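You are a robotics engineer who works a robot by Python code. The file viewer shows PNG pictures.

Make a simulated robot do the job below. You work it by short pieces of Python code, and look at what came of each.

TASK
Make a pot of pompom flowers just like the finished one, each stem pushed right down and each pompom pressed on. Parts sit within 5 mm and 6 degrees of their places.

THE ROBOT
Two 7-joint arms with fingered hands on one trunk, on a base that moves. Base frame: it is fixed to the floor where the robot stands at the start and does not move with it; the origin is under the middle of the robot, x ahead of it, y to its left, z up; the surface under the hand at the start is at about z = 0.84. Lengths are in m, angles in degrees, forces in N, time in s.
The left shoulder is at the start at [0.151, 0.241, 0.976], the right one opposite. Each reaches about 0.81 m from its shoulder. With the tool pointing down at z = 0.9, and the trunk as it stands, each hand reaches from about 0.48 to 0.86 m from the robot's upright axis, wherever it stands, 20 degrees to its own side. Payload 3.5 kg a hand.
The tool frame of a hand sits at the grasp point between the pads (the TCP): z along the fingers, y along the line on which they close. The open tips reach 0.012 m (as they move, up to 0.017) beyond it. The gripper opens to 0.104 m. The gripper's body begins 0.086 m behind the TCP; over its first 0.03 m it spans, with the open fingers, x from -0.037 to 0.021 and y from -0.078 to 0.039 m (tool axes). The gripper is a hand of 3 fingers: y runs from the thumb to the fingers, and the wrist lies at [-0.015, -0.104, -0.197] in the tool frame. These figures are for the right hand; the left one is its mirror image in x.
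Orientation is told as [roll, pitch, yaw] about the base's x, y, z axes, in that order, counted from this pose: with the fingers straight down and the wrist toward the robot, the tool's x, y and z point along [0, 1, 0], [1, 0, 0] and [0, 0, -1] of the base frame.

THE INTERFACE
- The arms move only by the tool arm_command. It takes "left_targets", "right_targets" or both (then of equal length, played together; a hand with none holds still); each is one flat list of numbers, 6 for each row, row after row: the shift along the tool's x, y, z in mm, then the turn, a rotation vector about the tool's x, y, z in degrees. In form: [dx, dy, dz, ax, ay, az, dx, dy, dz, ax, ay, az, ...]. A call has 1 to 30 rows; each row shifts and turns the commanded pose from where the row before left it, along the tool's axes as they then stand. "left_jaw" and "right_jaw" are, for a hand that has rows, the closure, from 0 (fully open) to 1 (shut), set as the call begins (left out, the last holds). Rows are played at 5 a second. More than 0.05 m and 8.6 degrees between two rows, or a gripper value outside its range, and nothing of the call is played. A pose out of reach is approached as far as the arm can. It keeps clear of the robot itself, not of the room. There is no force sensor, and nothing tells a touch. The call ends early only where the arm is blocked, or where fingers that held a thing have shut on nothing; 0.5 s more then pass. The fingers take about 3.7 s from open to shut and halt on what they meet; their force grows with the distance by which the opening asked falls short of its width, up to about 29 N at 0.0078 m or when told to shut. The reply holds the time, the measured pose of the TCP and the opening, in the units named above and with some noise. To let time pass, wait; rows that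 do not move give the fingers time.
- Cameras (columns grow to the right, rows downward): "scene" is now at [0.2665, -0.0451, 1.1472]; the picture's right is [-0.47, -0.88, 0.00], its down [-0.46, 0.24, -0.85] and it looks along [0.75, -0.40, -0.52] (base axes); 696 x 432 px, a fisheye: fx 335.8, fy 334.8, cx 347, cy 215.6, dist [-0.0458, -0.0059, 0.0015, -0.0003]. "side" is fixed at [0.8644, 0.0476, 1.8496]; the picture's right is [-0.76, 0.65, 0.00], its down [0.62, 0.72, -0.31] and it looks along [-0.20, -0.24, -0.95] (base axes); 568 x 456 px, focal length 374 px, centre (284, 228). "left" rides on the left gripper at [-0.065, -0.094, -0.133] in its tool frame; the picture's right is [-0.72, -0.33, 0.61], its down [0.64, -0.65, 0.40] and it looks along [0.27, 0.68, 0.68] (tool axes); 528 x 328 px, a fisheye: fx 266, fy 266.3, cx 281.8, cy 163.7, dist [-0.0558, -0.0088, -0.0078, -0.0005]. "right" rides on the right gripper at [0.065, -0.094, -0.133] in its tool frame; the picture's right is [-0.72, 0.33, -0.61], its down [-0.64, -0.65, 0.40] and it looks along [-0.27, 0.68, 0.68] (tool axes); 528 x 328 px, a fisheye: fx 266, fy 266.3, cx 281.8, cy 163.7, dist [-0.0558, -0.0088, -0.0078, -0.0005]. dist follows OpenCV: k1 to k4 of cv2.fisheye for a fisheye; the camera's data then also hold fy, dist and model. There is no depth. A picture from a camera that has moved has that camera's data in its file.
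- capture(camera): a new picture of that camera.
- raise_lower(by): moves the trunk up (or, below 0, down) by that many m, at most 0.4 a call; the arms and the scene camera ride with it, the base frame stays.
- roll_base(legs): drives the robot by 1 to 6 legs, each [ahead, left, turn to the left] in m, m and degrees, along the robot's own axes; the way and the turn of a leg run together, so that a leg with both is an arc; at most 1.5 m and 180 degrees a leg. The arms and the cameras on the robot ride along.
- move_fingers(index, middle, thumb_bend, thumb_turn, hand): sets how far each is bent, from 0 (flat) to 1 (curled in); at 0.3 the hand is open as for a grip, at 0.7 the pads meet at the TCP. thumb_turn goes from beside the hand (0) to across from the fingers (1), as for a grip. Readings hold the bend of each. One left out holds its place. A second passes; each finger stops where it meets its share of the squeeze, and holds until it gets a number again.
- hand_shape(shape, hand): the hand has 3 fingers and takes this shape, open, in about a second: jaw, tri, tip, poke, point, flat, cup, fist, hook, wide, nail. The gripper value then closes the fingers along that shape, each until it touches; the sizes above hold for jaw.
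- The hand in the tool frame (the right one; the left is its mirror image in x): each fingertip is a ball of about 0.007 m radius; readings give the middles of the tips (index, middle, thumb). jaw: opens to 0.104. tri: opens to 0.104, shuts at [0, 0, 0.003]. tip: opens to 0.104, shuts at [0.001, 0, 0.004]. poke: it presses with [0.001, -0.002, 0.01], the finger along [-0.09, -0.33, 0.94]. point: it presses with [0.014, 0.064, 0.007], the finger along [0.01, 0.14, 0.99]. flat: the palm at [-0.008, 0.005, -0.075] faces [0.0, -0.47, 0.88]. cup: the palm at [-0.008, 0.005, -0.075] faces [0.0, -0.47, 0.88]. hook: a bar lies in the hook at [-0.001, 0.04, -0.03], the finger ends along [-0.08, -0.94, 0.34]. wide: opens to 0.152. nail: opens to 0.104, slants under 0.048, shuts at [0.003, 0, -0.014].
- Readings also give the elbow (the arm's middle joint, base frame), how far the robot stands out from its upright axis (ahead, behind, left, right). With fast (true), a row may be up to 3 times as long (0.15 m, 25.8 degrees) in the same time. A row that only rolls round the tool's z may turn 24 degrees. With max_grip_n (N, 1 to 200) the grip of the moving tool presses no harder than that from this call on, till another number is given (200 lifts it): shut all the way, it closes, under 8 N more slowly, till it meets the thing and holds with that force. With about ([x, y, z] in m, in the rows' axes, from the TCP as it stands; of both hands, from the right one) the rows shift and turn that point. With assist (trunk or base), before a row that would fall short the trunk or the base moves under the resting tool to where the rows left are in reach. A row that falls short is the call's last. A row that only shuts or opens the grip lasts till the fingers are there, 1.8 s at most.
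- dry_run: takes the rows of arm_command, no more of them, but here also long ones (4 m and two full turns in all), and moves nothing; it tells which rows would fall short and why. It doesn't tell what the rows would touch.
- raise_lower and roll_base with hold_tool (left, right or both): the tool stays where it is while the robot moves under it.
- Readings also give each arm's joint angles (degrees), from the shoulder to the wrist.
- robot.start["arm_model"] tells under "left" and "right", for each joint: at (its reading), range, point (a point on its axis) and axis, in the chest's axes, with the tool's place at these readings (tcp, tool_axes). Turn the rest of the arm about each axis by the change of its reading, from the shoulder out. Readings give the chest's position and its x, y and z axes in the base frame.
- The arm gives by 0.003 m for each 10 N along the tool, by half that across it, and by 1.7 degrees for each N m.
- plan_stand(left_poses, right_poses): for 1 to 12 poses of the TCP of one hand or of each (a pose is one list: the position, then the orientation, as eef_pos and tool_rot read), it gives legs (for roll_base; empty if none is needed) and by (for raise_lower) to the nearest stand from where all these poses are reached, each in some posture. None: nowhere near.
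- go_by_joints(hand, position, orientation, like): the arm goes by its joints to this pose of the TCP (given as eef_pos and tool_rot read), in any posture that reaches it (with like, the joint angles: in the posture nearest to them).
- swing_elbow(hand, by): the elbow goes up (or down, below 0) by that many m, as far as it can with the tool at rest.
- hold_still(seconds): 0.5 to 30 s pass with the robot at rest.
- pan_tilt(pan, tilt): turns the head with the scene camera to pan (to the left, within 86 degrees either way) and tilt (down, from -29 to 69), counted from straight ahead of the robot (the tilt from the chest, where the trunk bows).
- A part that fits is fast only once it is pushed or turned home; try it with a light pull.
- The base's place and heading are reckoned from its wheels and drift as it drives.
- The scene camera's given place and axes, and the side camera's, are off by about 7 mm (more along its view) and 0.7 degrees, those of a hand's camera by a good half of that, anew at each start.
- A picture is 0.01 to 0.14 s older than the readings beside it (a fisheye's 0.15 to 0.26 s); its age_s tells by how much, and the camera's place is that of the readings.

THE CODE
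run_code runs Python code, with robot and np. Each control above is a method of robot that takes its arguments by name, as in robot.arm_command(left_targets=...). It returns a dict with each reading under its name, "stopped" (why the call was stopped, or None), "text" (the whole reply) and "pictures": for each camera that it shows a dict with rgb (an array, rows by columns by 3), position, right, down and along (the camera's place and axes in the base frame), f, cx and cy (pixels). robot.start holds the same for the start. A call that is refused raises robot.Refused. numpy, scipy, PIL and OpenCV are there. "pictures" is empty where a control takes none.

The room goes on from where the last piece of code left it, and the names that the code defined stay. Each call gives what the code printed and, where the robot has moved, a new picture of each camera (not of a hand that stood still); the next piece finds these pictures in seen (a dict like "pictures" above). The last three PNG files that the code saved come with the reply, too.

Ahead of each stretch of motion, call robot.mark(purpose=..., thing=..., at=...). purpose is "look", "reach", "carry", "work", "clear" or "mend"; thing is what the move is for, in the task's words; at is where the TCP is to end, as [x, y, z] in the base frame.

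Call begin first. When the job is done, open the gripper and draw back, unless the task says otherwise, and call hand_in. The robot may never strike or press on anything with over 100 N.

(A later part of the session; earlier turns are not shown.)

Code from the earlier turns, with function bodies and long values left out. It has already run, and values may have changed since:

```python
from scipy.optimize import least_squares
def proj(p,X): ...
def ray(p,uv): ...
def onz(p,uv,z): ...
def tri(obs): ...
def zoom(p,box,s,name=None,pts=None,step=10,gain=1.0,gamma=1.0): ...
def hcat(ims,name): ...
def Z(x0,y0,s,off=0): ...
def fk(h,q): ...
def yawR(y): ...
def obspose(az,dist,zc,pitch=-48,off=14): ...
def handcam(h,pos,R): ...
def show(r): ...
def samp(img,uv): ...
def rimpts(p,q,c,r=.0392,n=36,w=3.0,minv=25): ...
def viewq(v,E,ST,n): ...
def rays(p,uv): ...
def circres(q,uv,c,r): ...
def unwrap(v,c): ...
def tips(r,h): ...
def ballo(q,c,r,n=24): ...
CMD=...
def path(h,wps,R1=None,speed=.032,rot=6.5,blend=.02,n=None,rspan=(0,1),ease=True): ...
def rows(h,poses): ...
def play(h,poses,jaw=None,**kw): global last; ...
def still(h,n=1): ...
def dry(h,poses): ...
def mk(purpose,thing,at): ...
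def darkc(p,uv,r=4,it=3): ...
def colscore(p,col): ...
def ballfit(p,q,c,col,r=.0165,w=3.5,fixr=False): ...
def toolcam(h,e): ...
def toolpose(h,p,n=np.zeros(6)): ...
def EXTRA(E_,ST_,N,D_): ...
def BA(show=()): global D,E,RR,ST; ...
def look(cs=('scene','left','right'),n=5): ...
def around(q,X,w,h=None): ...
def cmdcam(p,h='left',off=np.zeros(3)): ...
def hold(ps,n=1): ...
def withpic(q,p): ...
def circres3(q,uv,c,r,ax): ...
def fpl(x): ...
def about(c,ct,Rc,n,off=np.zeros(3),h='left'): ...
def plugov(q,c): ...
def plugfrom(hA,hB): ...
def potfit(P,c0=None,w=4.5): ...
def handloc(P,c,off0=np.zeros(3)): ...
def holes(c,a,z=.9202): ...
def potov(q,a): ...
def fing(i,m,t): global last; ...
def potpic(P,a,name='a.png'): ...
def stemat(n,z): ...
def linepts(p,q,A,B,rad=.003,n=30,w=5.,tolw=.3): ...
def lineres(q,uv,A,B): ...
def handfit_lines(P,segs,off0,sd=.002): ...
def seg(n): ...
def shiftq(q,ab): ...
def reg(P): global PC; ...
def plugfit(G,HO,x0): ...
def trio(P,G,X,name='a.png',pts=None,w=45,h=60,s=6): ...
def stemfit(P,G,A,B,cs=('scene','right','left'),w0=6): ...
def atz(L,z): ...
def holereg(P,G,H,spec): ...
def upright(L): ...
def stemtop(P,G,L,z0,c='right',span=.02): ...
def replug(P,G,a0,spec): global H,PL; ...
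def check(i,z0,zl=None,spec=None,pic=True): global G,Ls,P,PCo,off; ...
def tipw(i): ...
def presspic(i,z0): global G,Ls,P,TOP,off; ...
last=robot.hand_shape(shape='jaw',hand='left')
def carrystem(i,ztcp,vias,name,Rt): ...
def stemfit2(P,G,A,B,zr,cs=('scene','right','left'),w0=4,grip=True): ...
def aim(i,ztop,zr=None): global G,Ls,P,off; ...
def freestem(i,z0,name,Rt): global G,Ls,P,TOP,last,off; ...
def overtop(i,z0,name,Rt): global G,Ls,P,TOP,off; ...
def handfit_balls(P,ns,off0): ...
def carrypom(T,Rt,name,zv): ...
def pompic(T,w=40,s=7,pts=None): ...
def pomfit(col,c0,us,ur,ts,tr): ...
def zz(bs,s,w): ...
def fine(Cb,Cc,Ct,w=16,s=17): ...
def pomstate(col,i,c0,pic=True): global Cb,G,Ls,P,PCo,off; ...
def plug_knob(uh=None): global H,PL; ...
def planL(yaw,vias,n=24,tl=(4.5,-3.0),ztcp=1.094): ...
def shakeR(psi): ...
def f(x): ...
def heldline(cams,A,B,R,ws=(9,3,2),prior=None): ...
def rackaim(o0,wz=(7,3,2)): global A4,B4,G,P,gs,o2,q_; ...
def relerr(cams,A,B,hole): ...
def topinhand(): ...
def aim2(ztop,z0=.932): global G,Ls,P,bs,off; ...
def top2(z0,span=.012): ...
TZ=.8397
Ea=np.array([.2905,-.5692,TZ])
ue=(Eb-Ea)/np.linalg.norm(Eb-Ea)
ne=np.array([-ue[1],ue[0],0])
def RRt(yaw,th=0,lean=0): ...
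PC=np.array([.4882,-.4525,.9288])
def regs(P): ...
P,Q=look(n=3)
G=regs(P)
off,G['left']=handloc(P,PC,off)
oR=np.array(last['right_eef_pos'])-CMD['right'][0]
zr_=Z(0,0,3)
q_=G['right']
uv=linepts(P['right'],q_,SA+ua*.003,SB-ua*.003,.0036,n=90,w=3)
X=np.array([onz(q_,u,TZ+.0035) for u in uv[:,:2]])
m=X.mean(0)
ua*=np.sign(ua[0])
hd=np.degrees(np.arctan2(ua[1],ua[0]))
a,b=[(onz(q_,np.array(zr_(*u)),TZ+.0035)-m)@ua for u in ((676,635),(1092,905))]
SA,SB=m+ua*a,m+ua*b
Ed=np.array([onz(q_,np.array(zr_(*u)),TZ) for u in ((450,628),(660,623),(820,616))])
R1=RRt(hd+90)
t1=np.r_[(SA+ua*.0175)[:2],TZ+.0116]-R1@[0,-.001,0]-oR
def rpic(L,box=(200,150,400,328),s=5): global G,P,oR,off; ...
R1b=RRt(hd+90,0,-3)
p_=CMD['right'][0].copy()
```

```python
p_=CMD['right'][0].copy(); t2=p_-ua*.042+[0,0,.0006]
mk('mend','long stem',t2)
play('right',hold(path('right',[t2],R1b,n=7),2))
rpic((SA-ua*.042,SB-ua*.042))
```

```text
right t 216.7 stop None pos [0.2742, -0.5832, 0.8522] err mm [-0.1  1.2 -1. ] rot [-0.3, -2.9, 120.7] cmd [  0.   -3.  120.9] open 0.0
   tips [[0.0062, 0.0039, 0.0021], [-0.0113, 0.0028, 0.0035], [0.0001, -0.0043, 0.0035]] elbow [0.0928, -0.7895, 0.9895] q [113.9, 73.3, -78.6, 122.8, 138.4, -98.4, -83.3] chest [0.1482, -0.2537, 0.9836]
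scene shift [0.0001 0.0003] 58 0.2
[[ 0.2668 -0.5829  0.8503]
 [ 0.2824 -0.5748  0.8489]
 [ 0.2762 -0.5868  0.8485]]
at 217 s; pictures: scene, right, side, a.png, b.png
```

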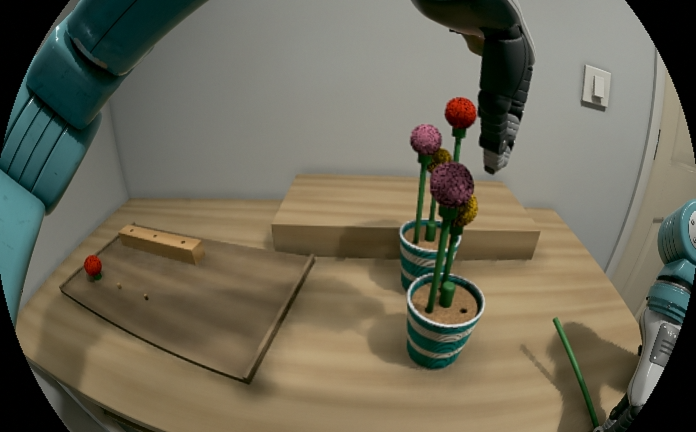

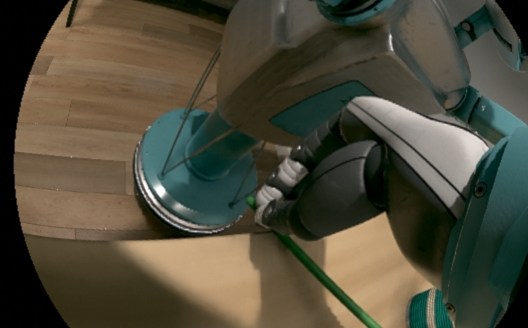

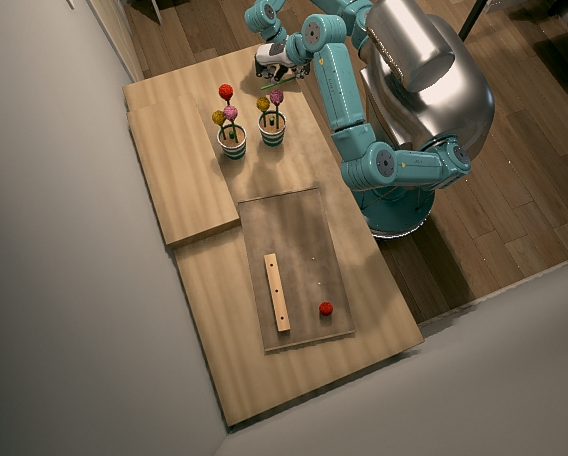

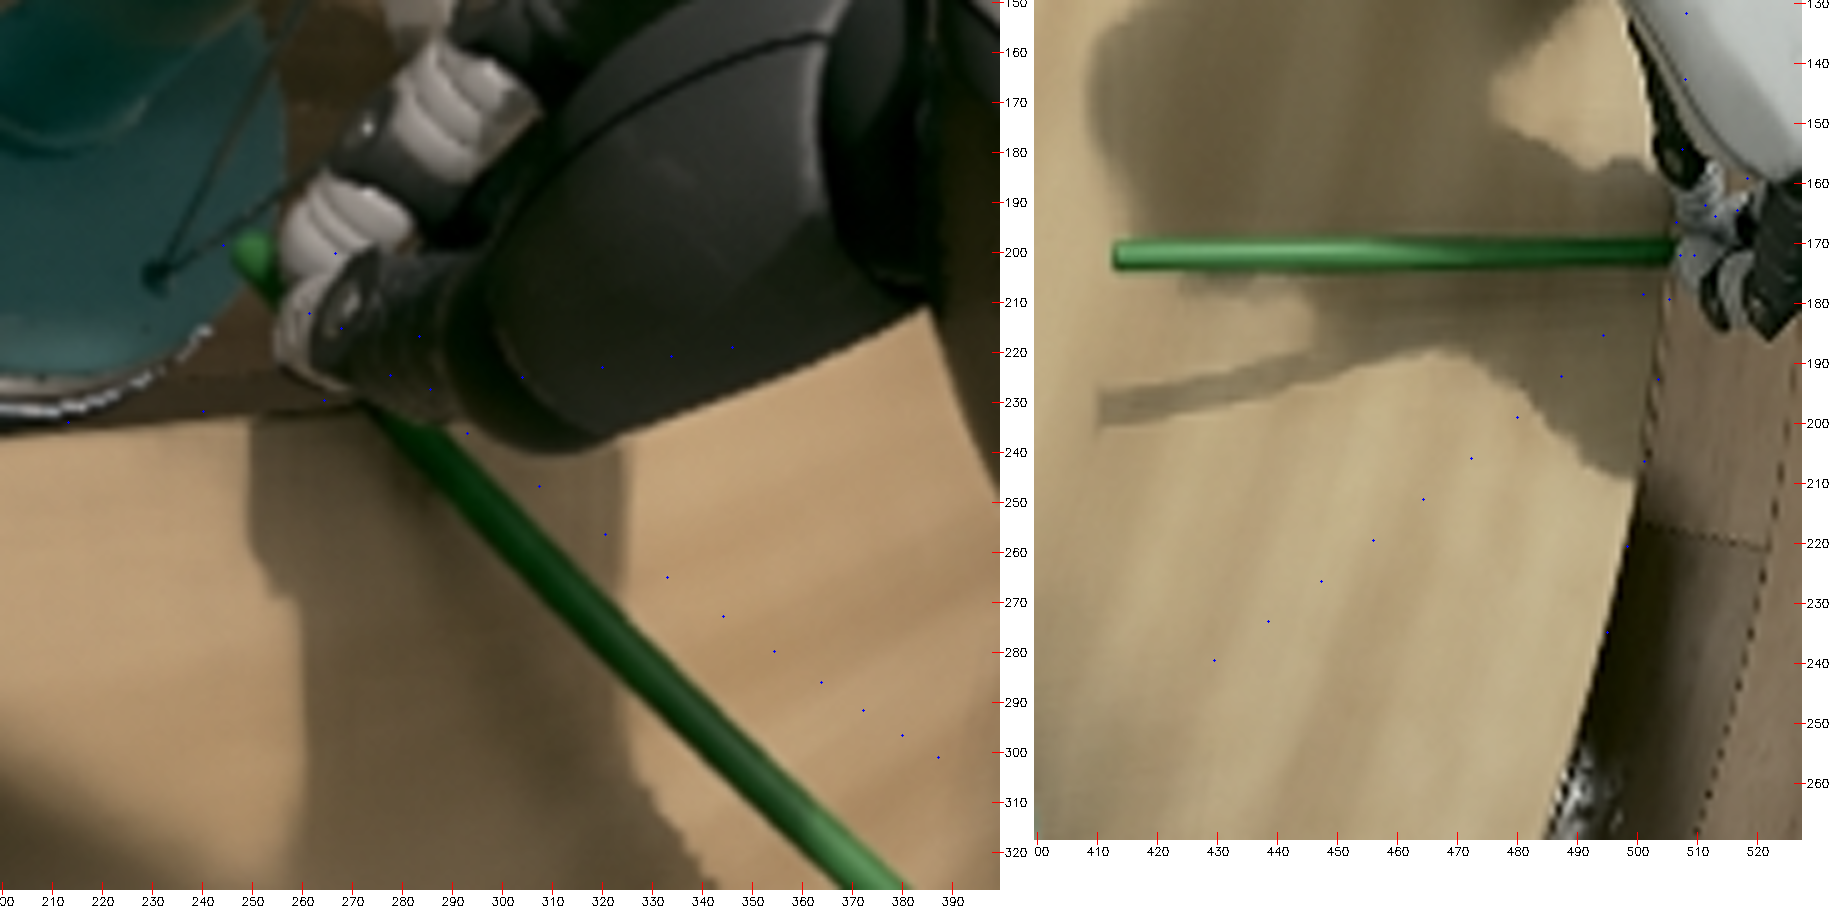

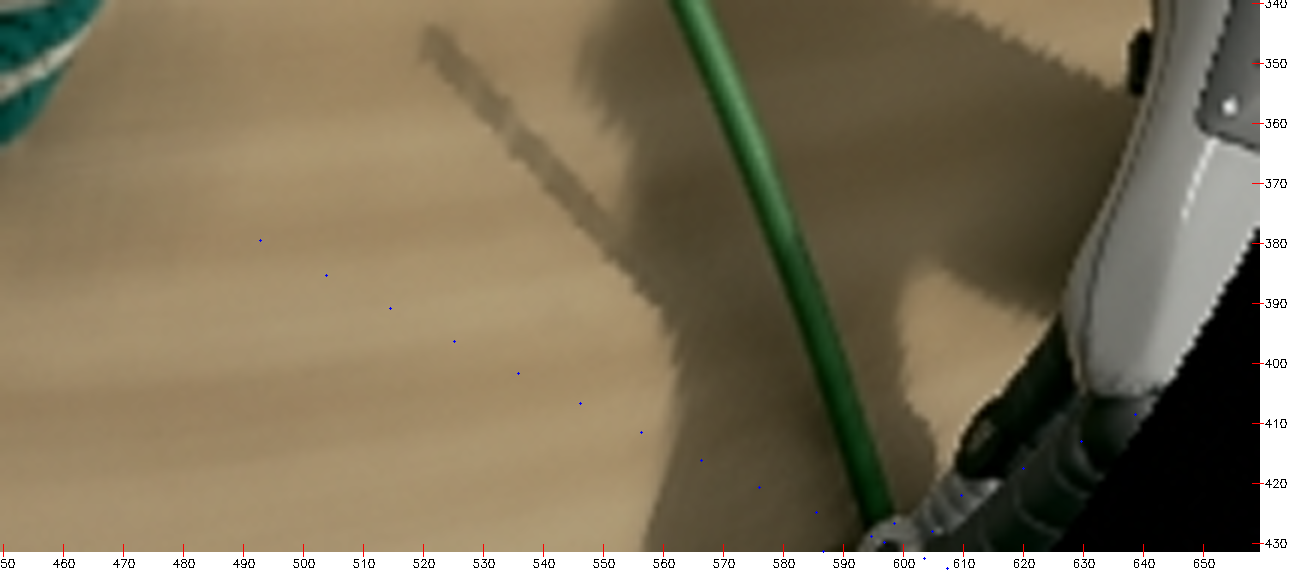

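```python
P,Q=look(n=3); G=regs(P); off,G['left']=handloc(P,PC,off); G['right']=cmdcam(P['right'],'right',oR+[0,0,.001])
B_=tri([(G['scene'],(556,318.5)),(G['left'],(413,172))]); print(B_)
def freeline(cams,A,B,ws=(6,3,2)):
    A=A.copy();B=B.copy()
    for w in ws:
        u=(B-A)/np.linalg.norm(B-A); e1=np.cross(u,[.1,.2,1]); e1/=np.linalg.norm(e1); e2=np.cross(u,e1)
        ob=[(G[c],linepts(P[c],G[c],A+u*.003,B-u*.003,.0036,n=70,w=w,tolw=.3)) for c in cams]
        mkL=lambda x:(A+e1*x[0]+e2*x[1],B+e1*x[2]+e2*x[3])
        s=least_squares(lambda x:np.concatenate([lineres(q,uv,*mkL(x)) for q,uv in ob]+[x/.02]),np.zeros(4),x_scale=.001,loss='soft_l1',f_scale=.3); A,B=mkL(s.x)
    print([(len(uv),round(float(np.mean(lineres(q,uv,A,B))),2),round(float(np.std(lineres(q,uv,A,B))),2)) for q,uv in ob if len(uv)]); return A,B
d=ray(G['right'],np.array([249.5,198.5])); tt=np.linspace(.14,.24,500); X=G['right']['position']+tt[:,None]*d; e=abs(np.linalg.norm(X-B_[0],axis=1)-.184); A0=X[e.argmin()]; print(A0)
A6,B6=freeline(['scene','left','right'],A0,B_[0]); u6=(B6-A6)/np.linalg.norm(B6-A6)
print(A6,B6,'heading',np.degrees(np.arctan2(u6[1],u6[0])),'rise',np.degrees(np.arcsin(u6[2])))
s_e=((Ea-A6)@ne-.001)/(u6@ne); print('edge at',s_e,A6+u6*s_e)
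for t in last['right_fingertips']:
    x=CMD['right'][0]+oR+CMD['right'][1]@np.array(t); s=(x-A6)@u6; print(round(s,4),np.round(x-A6-u6*s,4),np.linalg.norm(x-A6-u6*s).round(4))
pts=np.linspace(A6,B6,13)
hcat([zoom(P['right'],(230,170,400,328),4,pts=proj(G['right'],pts),gamma=.7),zoom(P['left'],(470,140,528,200),12,pts=proj(G['left'],pts),gamma=.7),zoom(P['scene'],(530,305,650,432),4,pts=proj(G['scene'],pts))],'a.png');
```

```text
scene shift [0.0001 0.0003] 58 0.2
(array([ 0.4276, -0.5737,  0.906 ]), [array([-1.9, -0.8]), array([ 1.6, -1.3])])
[ 0.2591 -0.5798  0.8323]
[(30, 0.57, 0.2), (31, -1.49, 0.41), (36, 0.04, 0.08)]
[ 0.2591 -0.5806  0.8323] [ 0.4308 -0.581   0.8992] heading -0.1471848824543055 rise 21.267703680039805
edge at 0.030693853845526715 [ 0.2877 -0.5806  0.8435]
0.0137 [-0.0051 -0.0024  0.013 ] 0.0141
0.0277 [-0.0025  0.0058  0.0065] 0.009
0.0218 [-0.0032 -0.0062  0.0082] 0.0108
at 217 s; pictures: a.png
```

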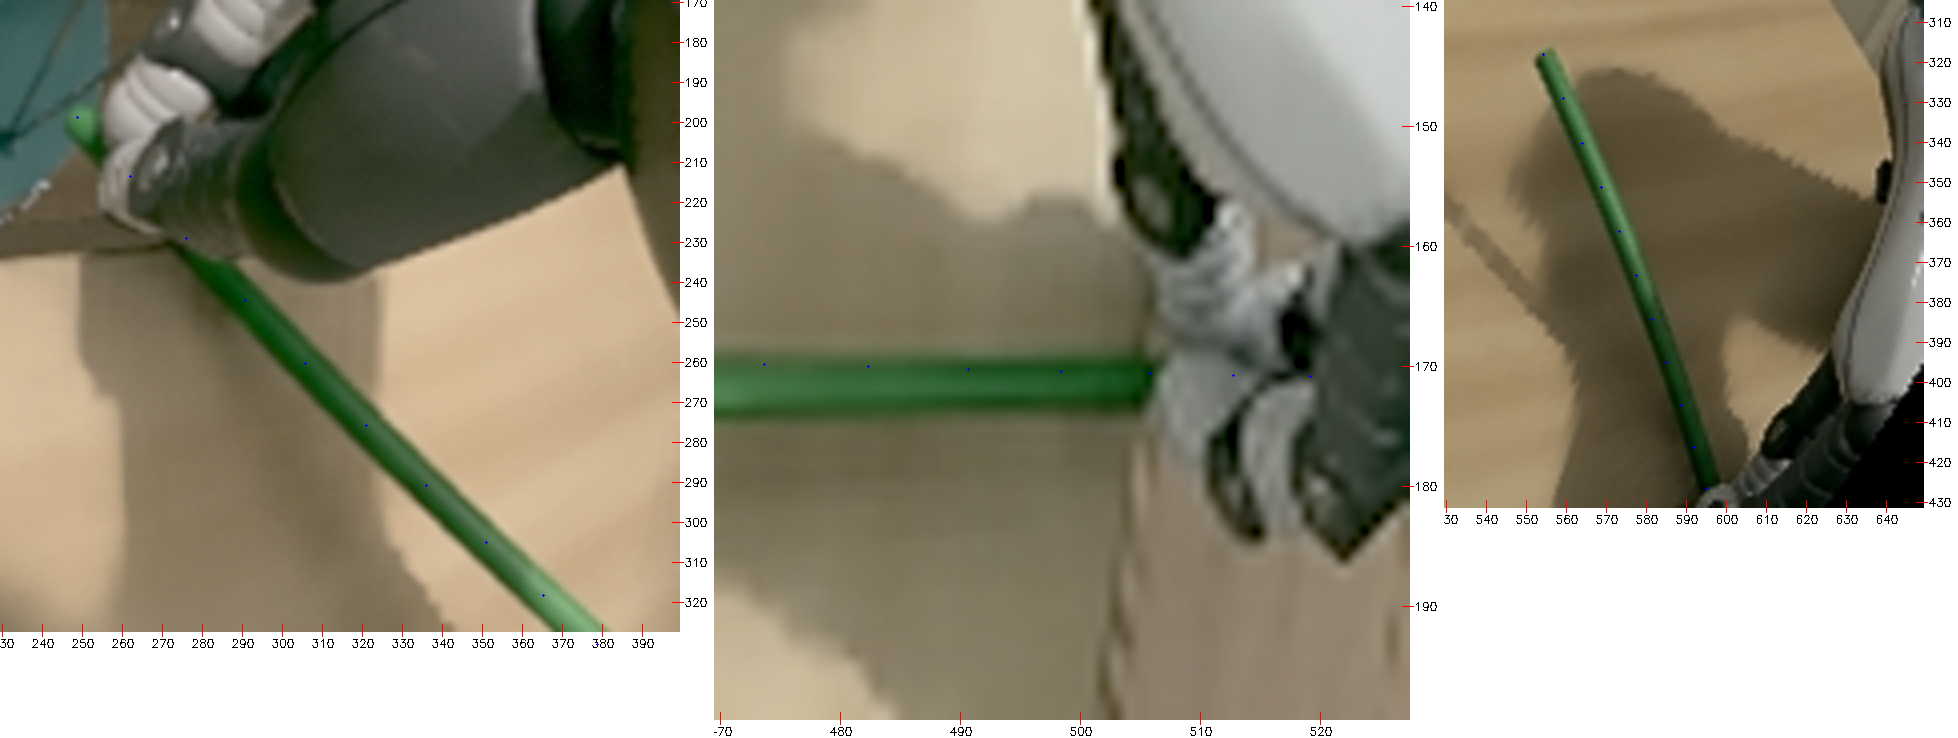

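```python
p_=CMD['right'][0].copy()
mk('mend','long stem',p_+[0,0,.012])
play('right',hold([(p_+[0,0,d]-ne*min(d*.4,.002),R1b) for d in (.001,.002,.003,.0042,.0056,.0075,.0095,.012)],2))
rpic((A6,B6))
```

```text
right t 218.8 stop None pos [0.2764, -0.5848, 0.8652] err mm [0.2 0.3 0. ] rot [-0.2, -2.9, 120.7] cmd [  0.   -3.  120.9] open 0.0
   tips [[0.0059, 0.0043, 0.0039], [-0.0113, 0.0028, 0.0035], [-0.0004, -0.0064, 0.0027]] elbow [0.1006, -0.7866, 0.9897] q [115.0, 72.5, -77.5, 121.7, 139.9, -99.7, -82.0] chest [0.1482, -0.2538, 0.9836]
scene shift [0.     0.0002] 57 0.18
[[ 0.269  -0.584   0.8615]
 [ 0.2846 -0.5764  0.8619]
 [ 0.28   -0.59    0.8622]]
at 219 s; pictures: scene, right, side, a.png, b.png
```

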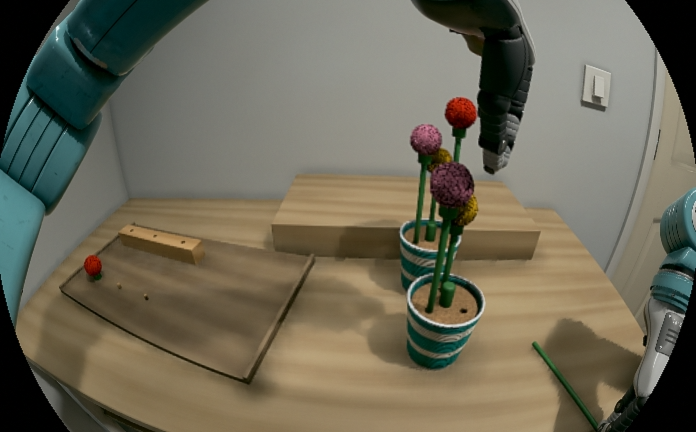

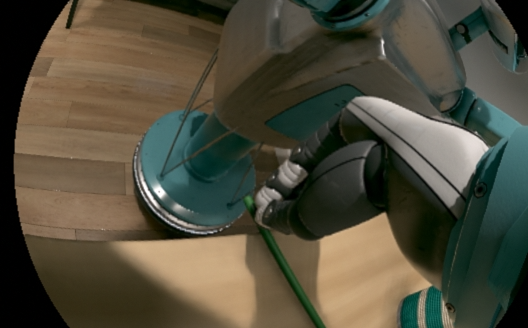

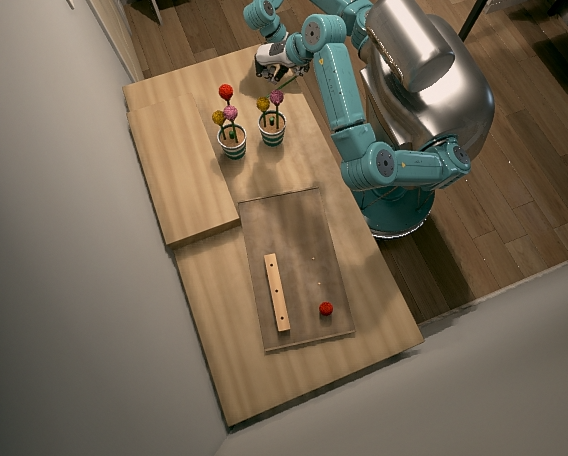

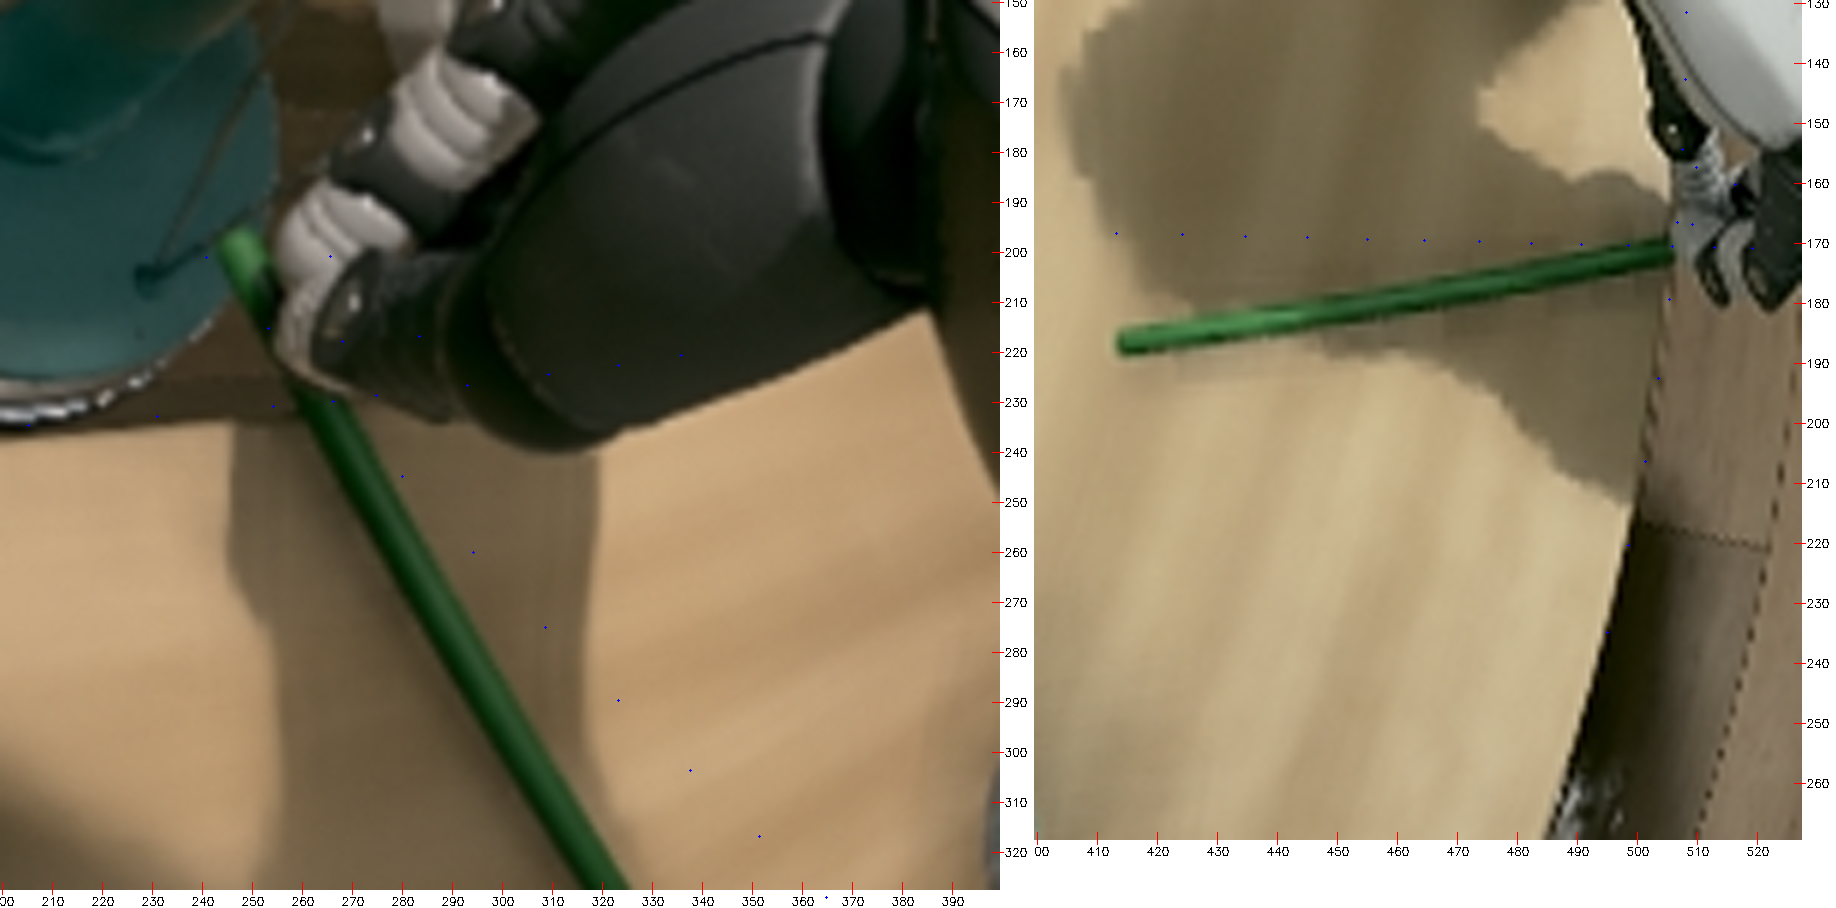

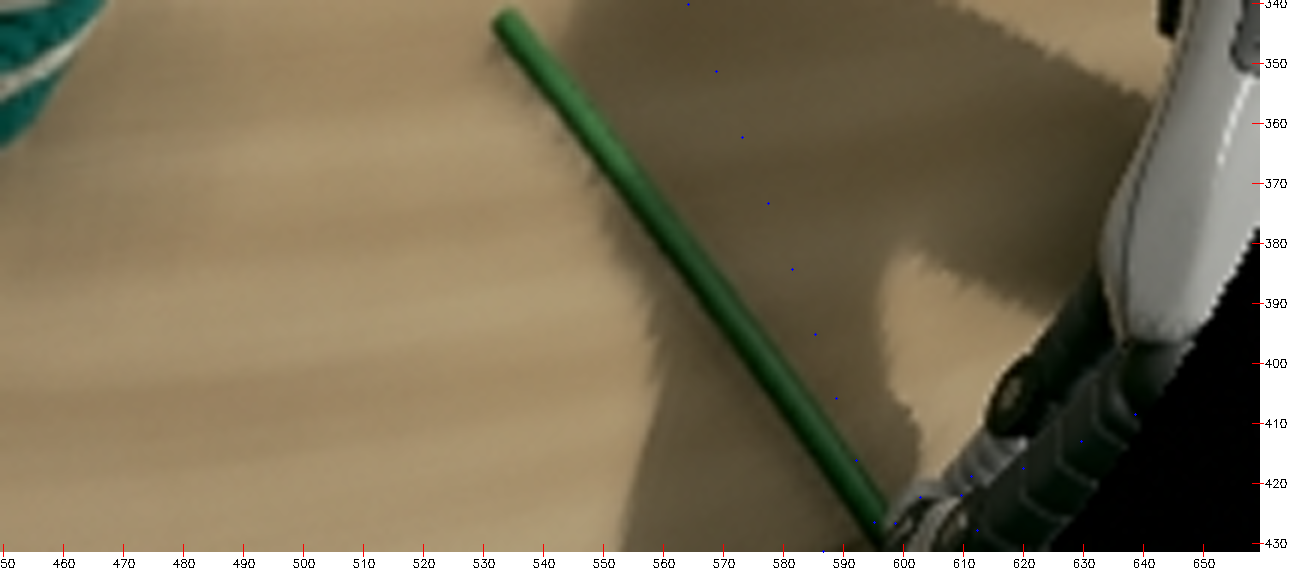

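```python
zr_=Z(200,150,5); q_=G['right']; zc=TZ+.0035
SA=onz(q_,np.array(zr_(235,236)),zc); Bm=onz(q_,np.array(zr_(595,870)),zc)
uv=linepts(P['right'],q_,SA+(Bm-SA)*.02,Bm,.0036,n=80,w=3); X=np.array([onz(q_,u,zc) for u in uv[:,:2]])
m=X.mean(0); ua=np.linalg.svd(X-m)[2][0]; ua*=np.sign(ua[0]); hd=np.degrees(np.arctan2(ua[1],ua[0])); print('off line',np.cross(SA-m,ua)[2]); SA=m+ua*((SA-m)@ua); SB=SA+ua*.184
Ed=np.array([onz(q_,np.array(zr_(*u)),TZ) for u in ((20,438),(220,424),(640,428))][:2]); ue2=(Ed[1]-Ed[0])/np.linalg.norm(Ed[1]-Ed[0])
ov=((Ed[1]-SA)@ne)/(ua@ne); print(SA,SB,hd,len(uv),'overhang',ov,'edge heading',np.degrees(np.arctan2(ue2[1],ue2[0])),'B by others',onz(G['scene'],np.array(Z(450,340,6)(503,16)),zc),onz(G['left'],np.array(Z(400,130,6,1034)(1118,343)),zc))
R2=RRt(hd+90); sg=min(ov-.0165,.016); print(sg)
t3=SA+ua*sg-R2@[0,-.001,.0022]-np.array([.0002,.0005,-.0007]); print(t3)
mk('mend','long stem',t3)
play('right',hold(path('right',[np.r_[t3[:2],.861]],R2,n=6),2),jaw=.82)
rpic((SA,SB))
```

```text
off line -0.00040498777603960713
[ 0.2591 -0.5827  0.8432] [ 0.4431 -0.582   0.8432] 0.2179014974332248 64 overhang 0.02890916047601099 edge heading 70.8931503194899 B by others [ 0.4425 -0.5823  0.8432] [ 0.4436 -0.5807  0.8432]
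0.01240916047601099
[ 0.2713 -0.5821  0.8461]
right t 220.7 stop None pos [0.2704, -0.5829, 0.8591] err mm [-0.9 -0.8 -1.9] rot [-0.3, -0.1, 90.3] cmd [ 0.   0.  90.2] open 0.0195
   tips [[0.0059, 0.0164, 0.0033], [-0.0117, 0.0157, 0.0044], [0.0006, -0.0168, 0.0029]] elbow [0.0319, -0.7855, 0.985] q [114.6, 85.1, -75.2, 130.6, 134.5, -85.1, -60.8] chest [0.1482, -0.2538, 0.9836]
scene shift [-0.0001  0.0002] 58 0.21
[[ 0.2644 -0.5665  0.8558]
 [ 0.282  -0.5672  0.8547]
 [ 0.2699 -0.5997  0.8562]]
at 221 s; pictures: scene, right, side, a.png, b.png
```

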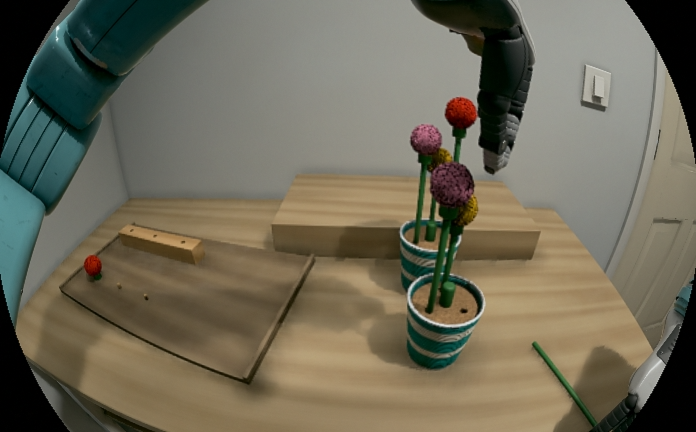

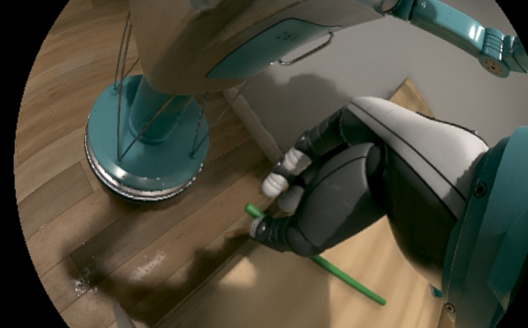

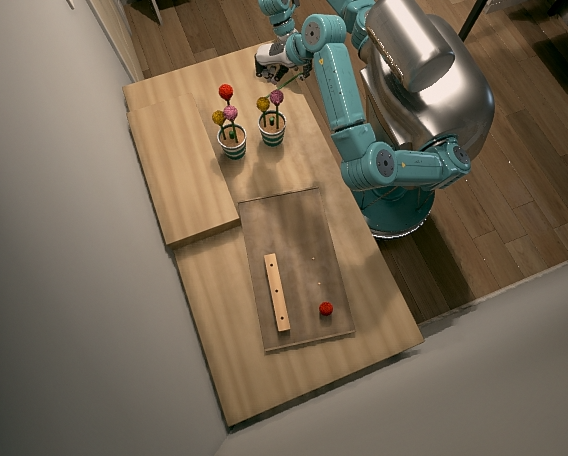

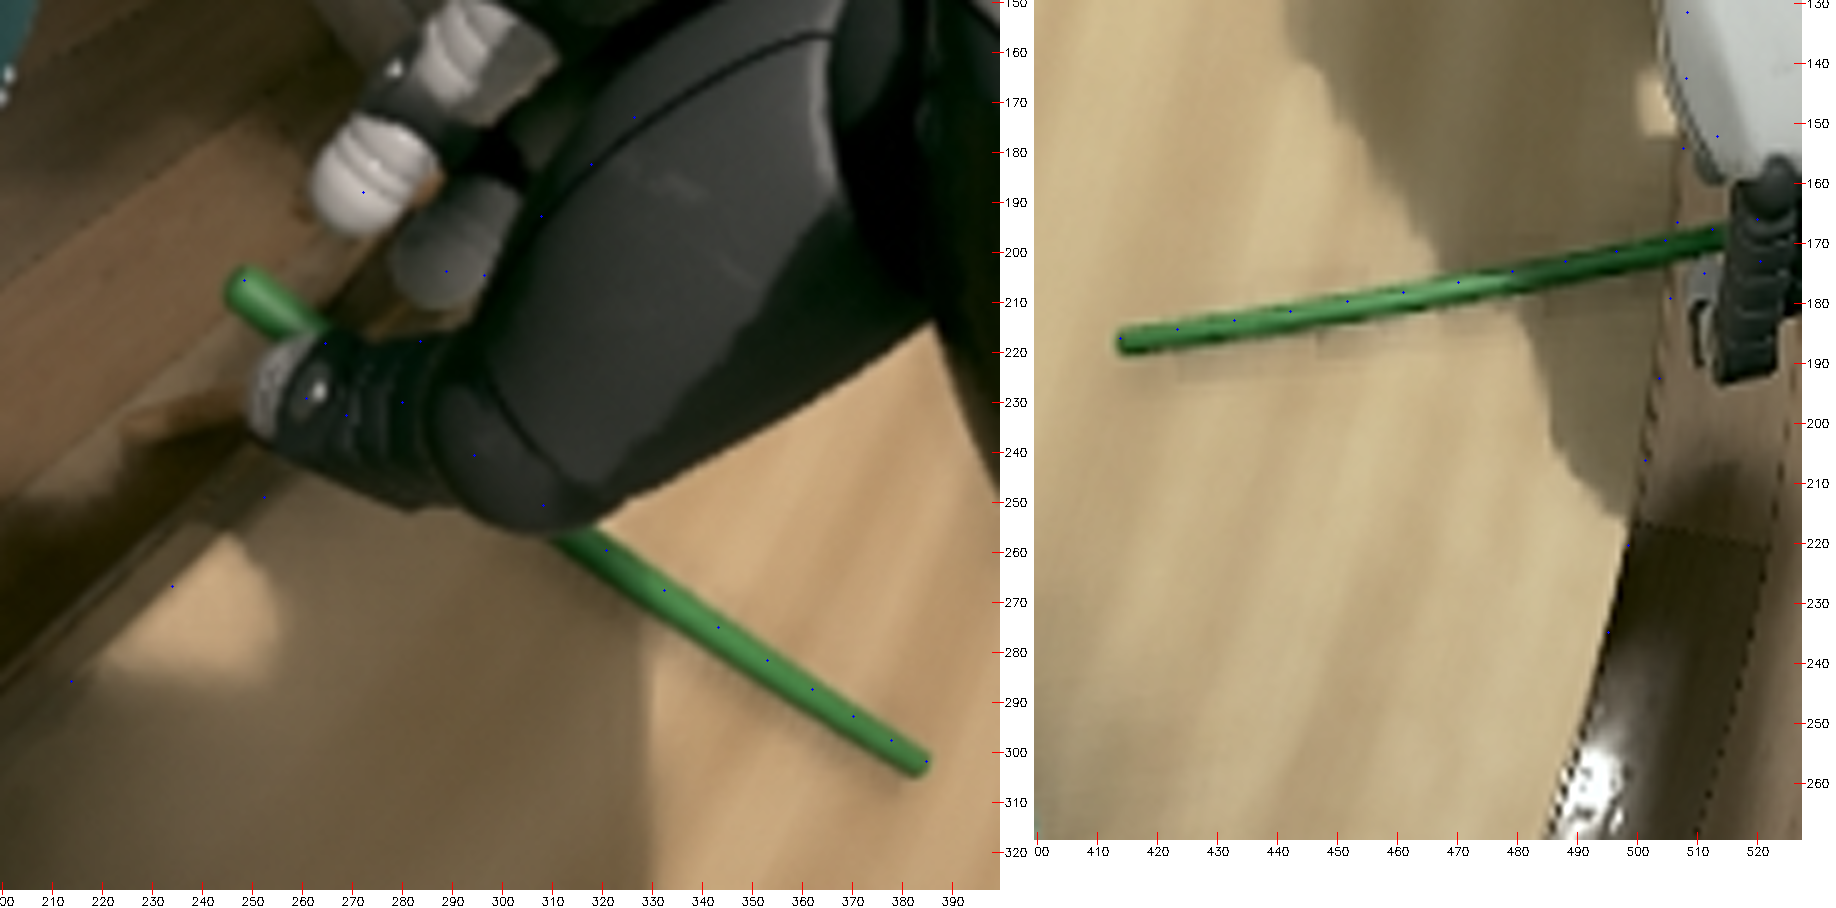

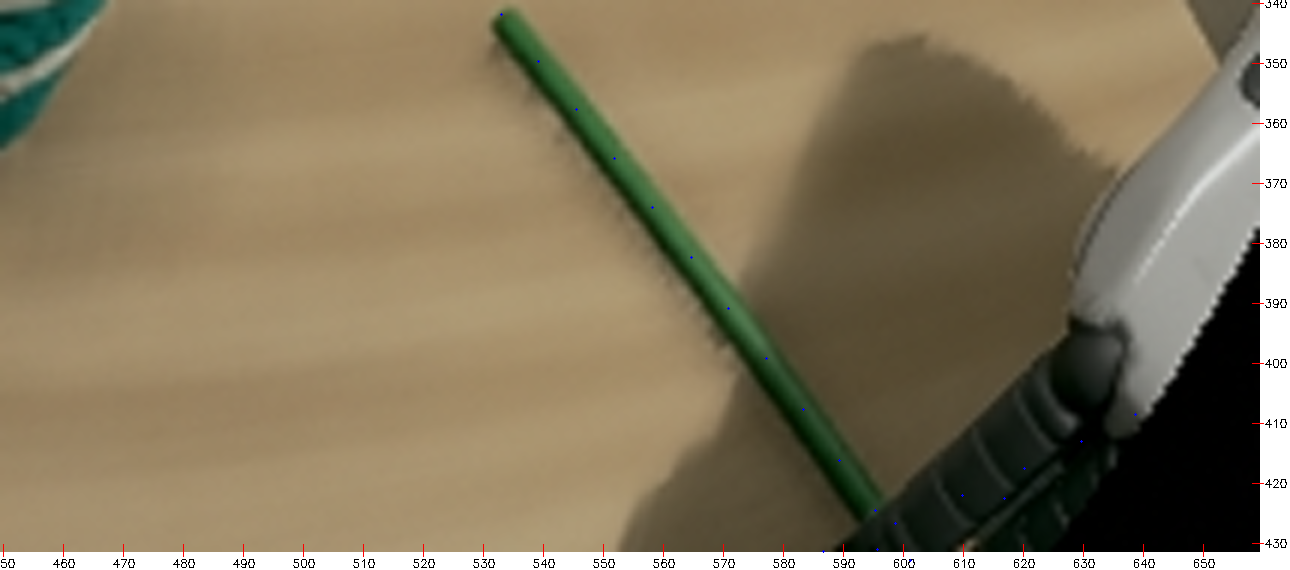

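```python
t3=np.array([.2723,-.5821,.8462])
play('right',hold(path('right',[t3],R2,n=4),2))
rpic((SA,SB))
q_=cmdcam(P['right'],'right',oR); uv=linepts(P['right'],q_,SA+ua*.002,SB-ua*.003,.0036,n=120,w=3)
def endpx(p,q,X,u,sgn):
    s=np.arange(-.008,.008,.0001); U=proj(q,X+(s*sgn)[:,None]*u); I=p['rgbf']; g=samp(I[...,1]-I[...,0],U); k=np.where(g>(g[:25].mean()+g[-15:].mean())/2)[0][-1]; return s[k]
print('line res',np.mean(lineres(q_,uv,SA,SB)),lineres(q_,uv,SA,SB)[[0,1,-2,-1]],'ends',endpx(P['right'],q_,SA,ua,-1),endpx(P['right'],q_,SB,ua,1))
```

```text
right t 222.0 stop None pos [0.2719, -0.5831, 0.8453] err mm [-0.4 -1.  -0.9] rot [-0.2, -0.2, 90.3] cmd [ 0.   0.  90.2] open 0.0195
   tips [[0.0059, 0.0164, 0.0033], [-0.0117, 0.0157, 0.0044], [0.0006, -0.0168, 0.0029]] elbow [0.0336, -0.7865, 0.9837] q [112.7, 85.4, -76.3, 131.1, 132.7, -83.5, -62.3] chest [0.1482, -0.2538, 0.9836]
scene shift [0.     0.0002] 57 0.2
[[ 0.2659 -0.5667  0.842 ]
 [ 0.2835 -0.5674  0.8409]
 [ 0.2714 -0.5999  0.8424]]
line res 1.323528620084063 [1.5991 1.3679 1.2556 1.2681] ends 0.0015999999999999417 0.0022999999999999375
at 222 s; pictures: scene, right, side, a.png, b.png
```

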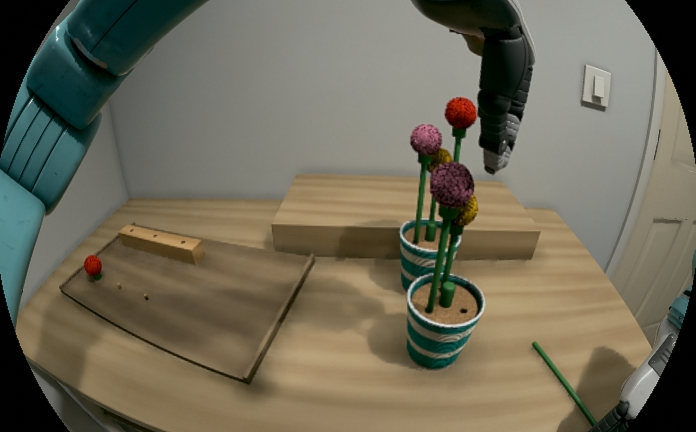

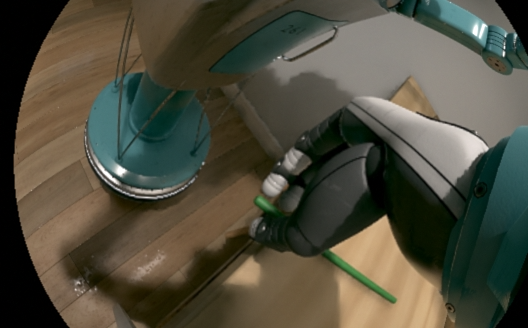

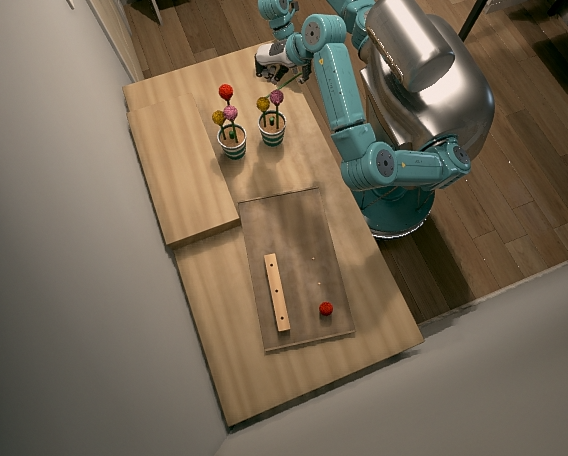

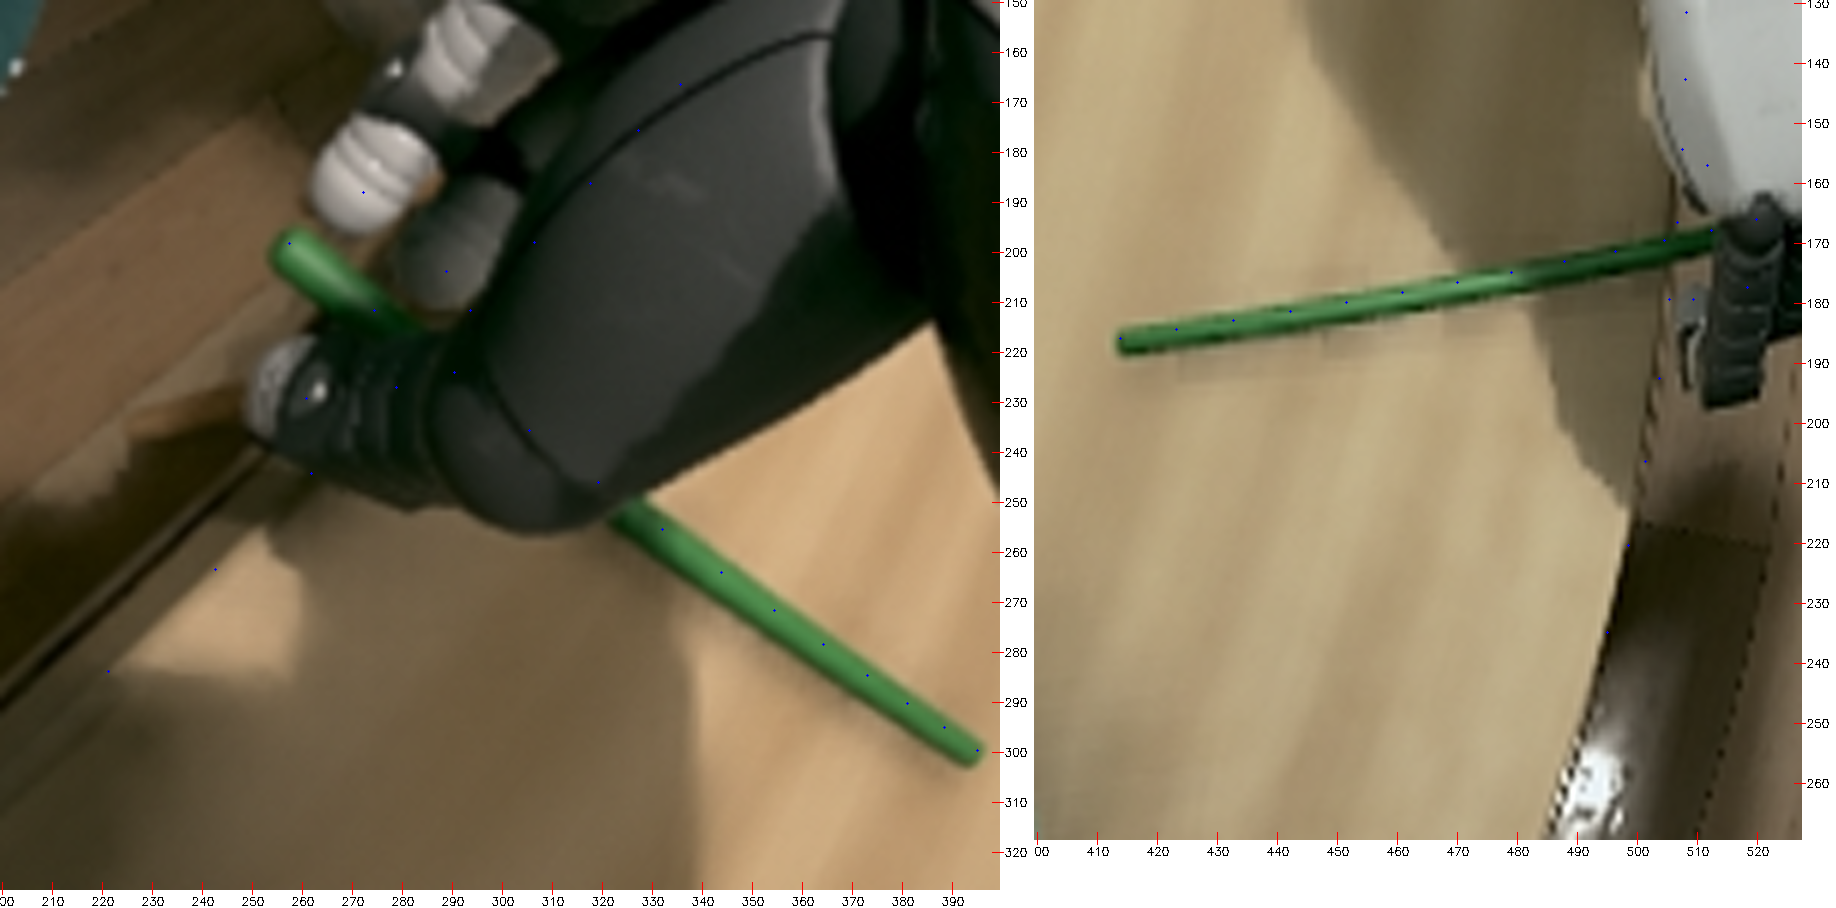

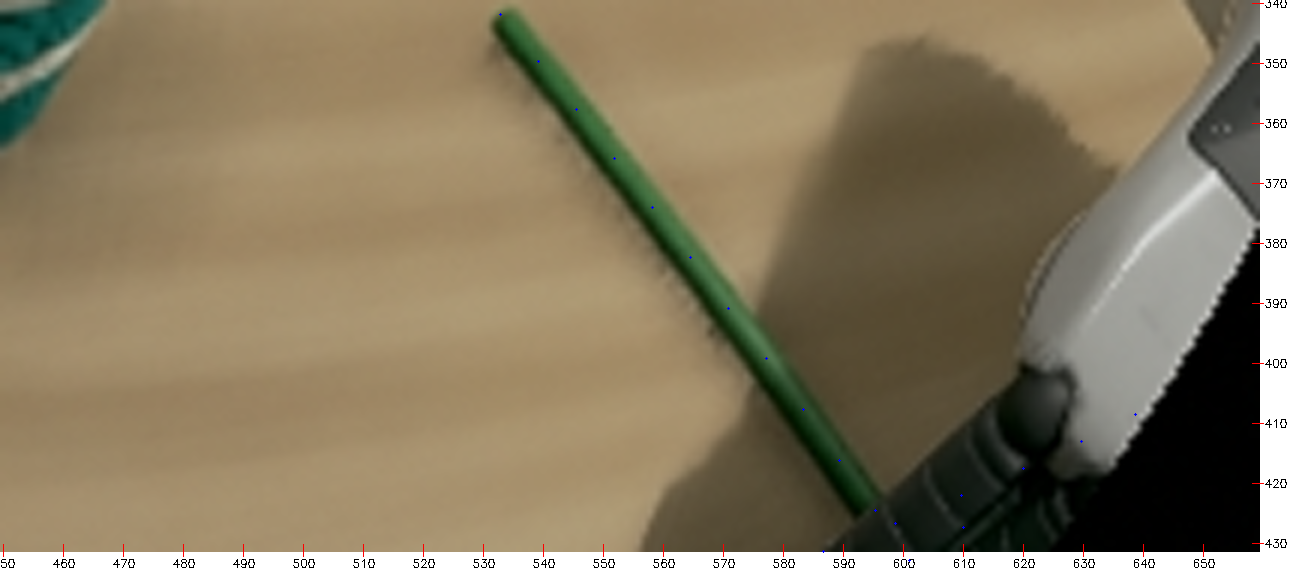

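```python
p_=CMD['right'][0].copy()
play('right',hold([(p_+[0,0,-.0008],R2)],2),jaw=1,max_grip_n=8)
rpic((SA,SB))
```

```text
right t 223.8 stop None pos [0.2725, -0.5815, 0.8438] err mm [ 0.2  0.6 -1.6] rot [-0.4, -0.1, 90.5] cmd [ 0.   0.  90.2] open 0.0
   tips [[0.0058, 0.0049, 0.0042], [-0.0107, 0.005, 0.0037], [0.0002, -0.0054, 0.002]] elbow [0.0335, -0.7832, 0.9848] q [112.5, 85.4, -76.4, 131.3, 132.5, -83.2, -62.2] chest [0.1481, -0.2537, 0.9837]
scene shift [-0.      0.0002] 57 0.19
[[ 0.2667 -0.5766  0.8396]
 [ 0.2832 -0.5765  0.8401]
 [ 0.2723 -0.5869  0.8418]]
at 224 s; pictures: scene, right, side, a.png, b.png
```

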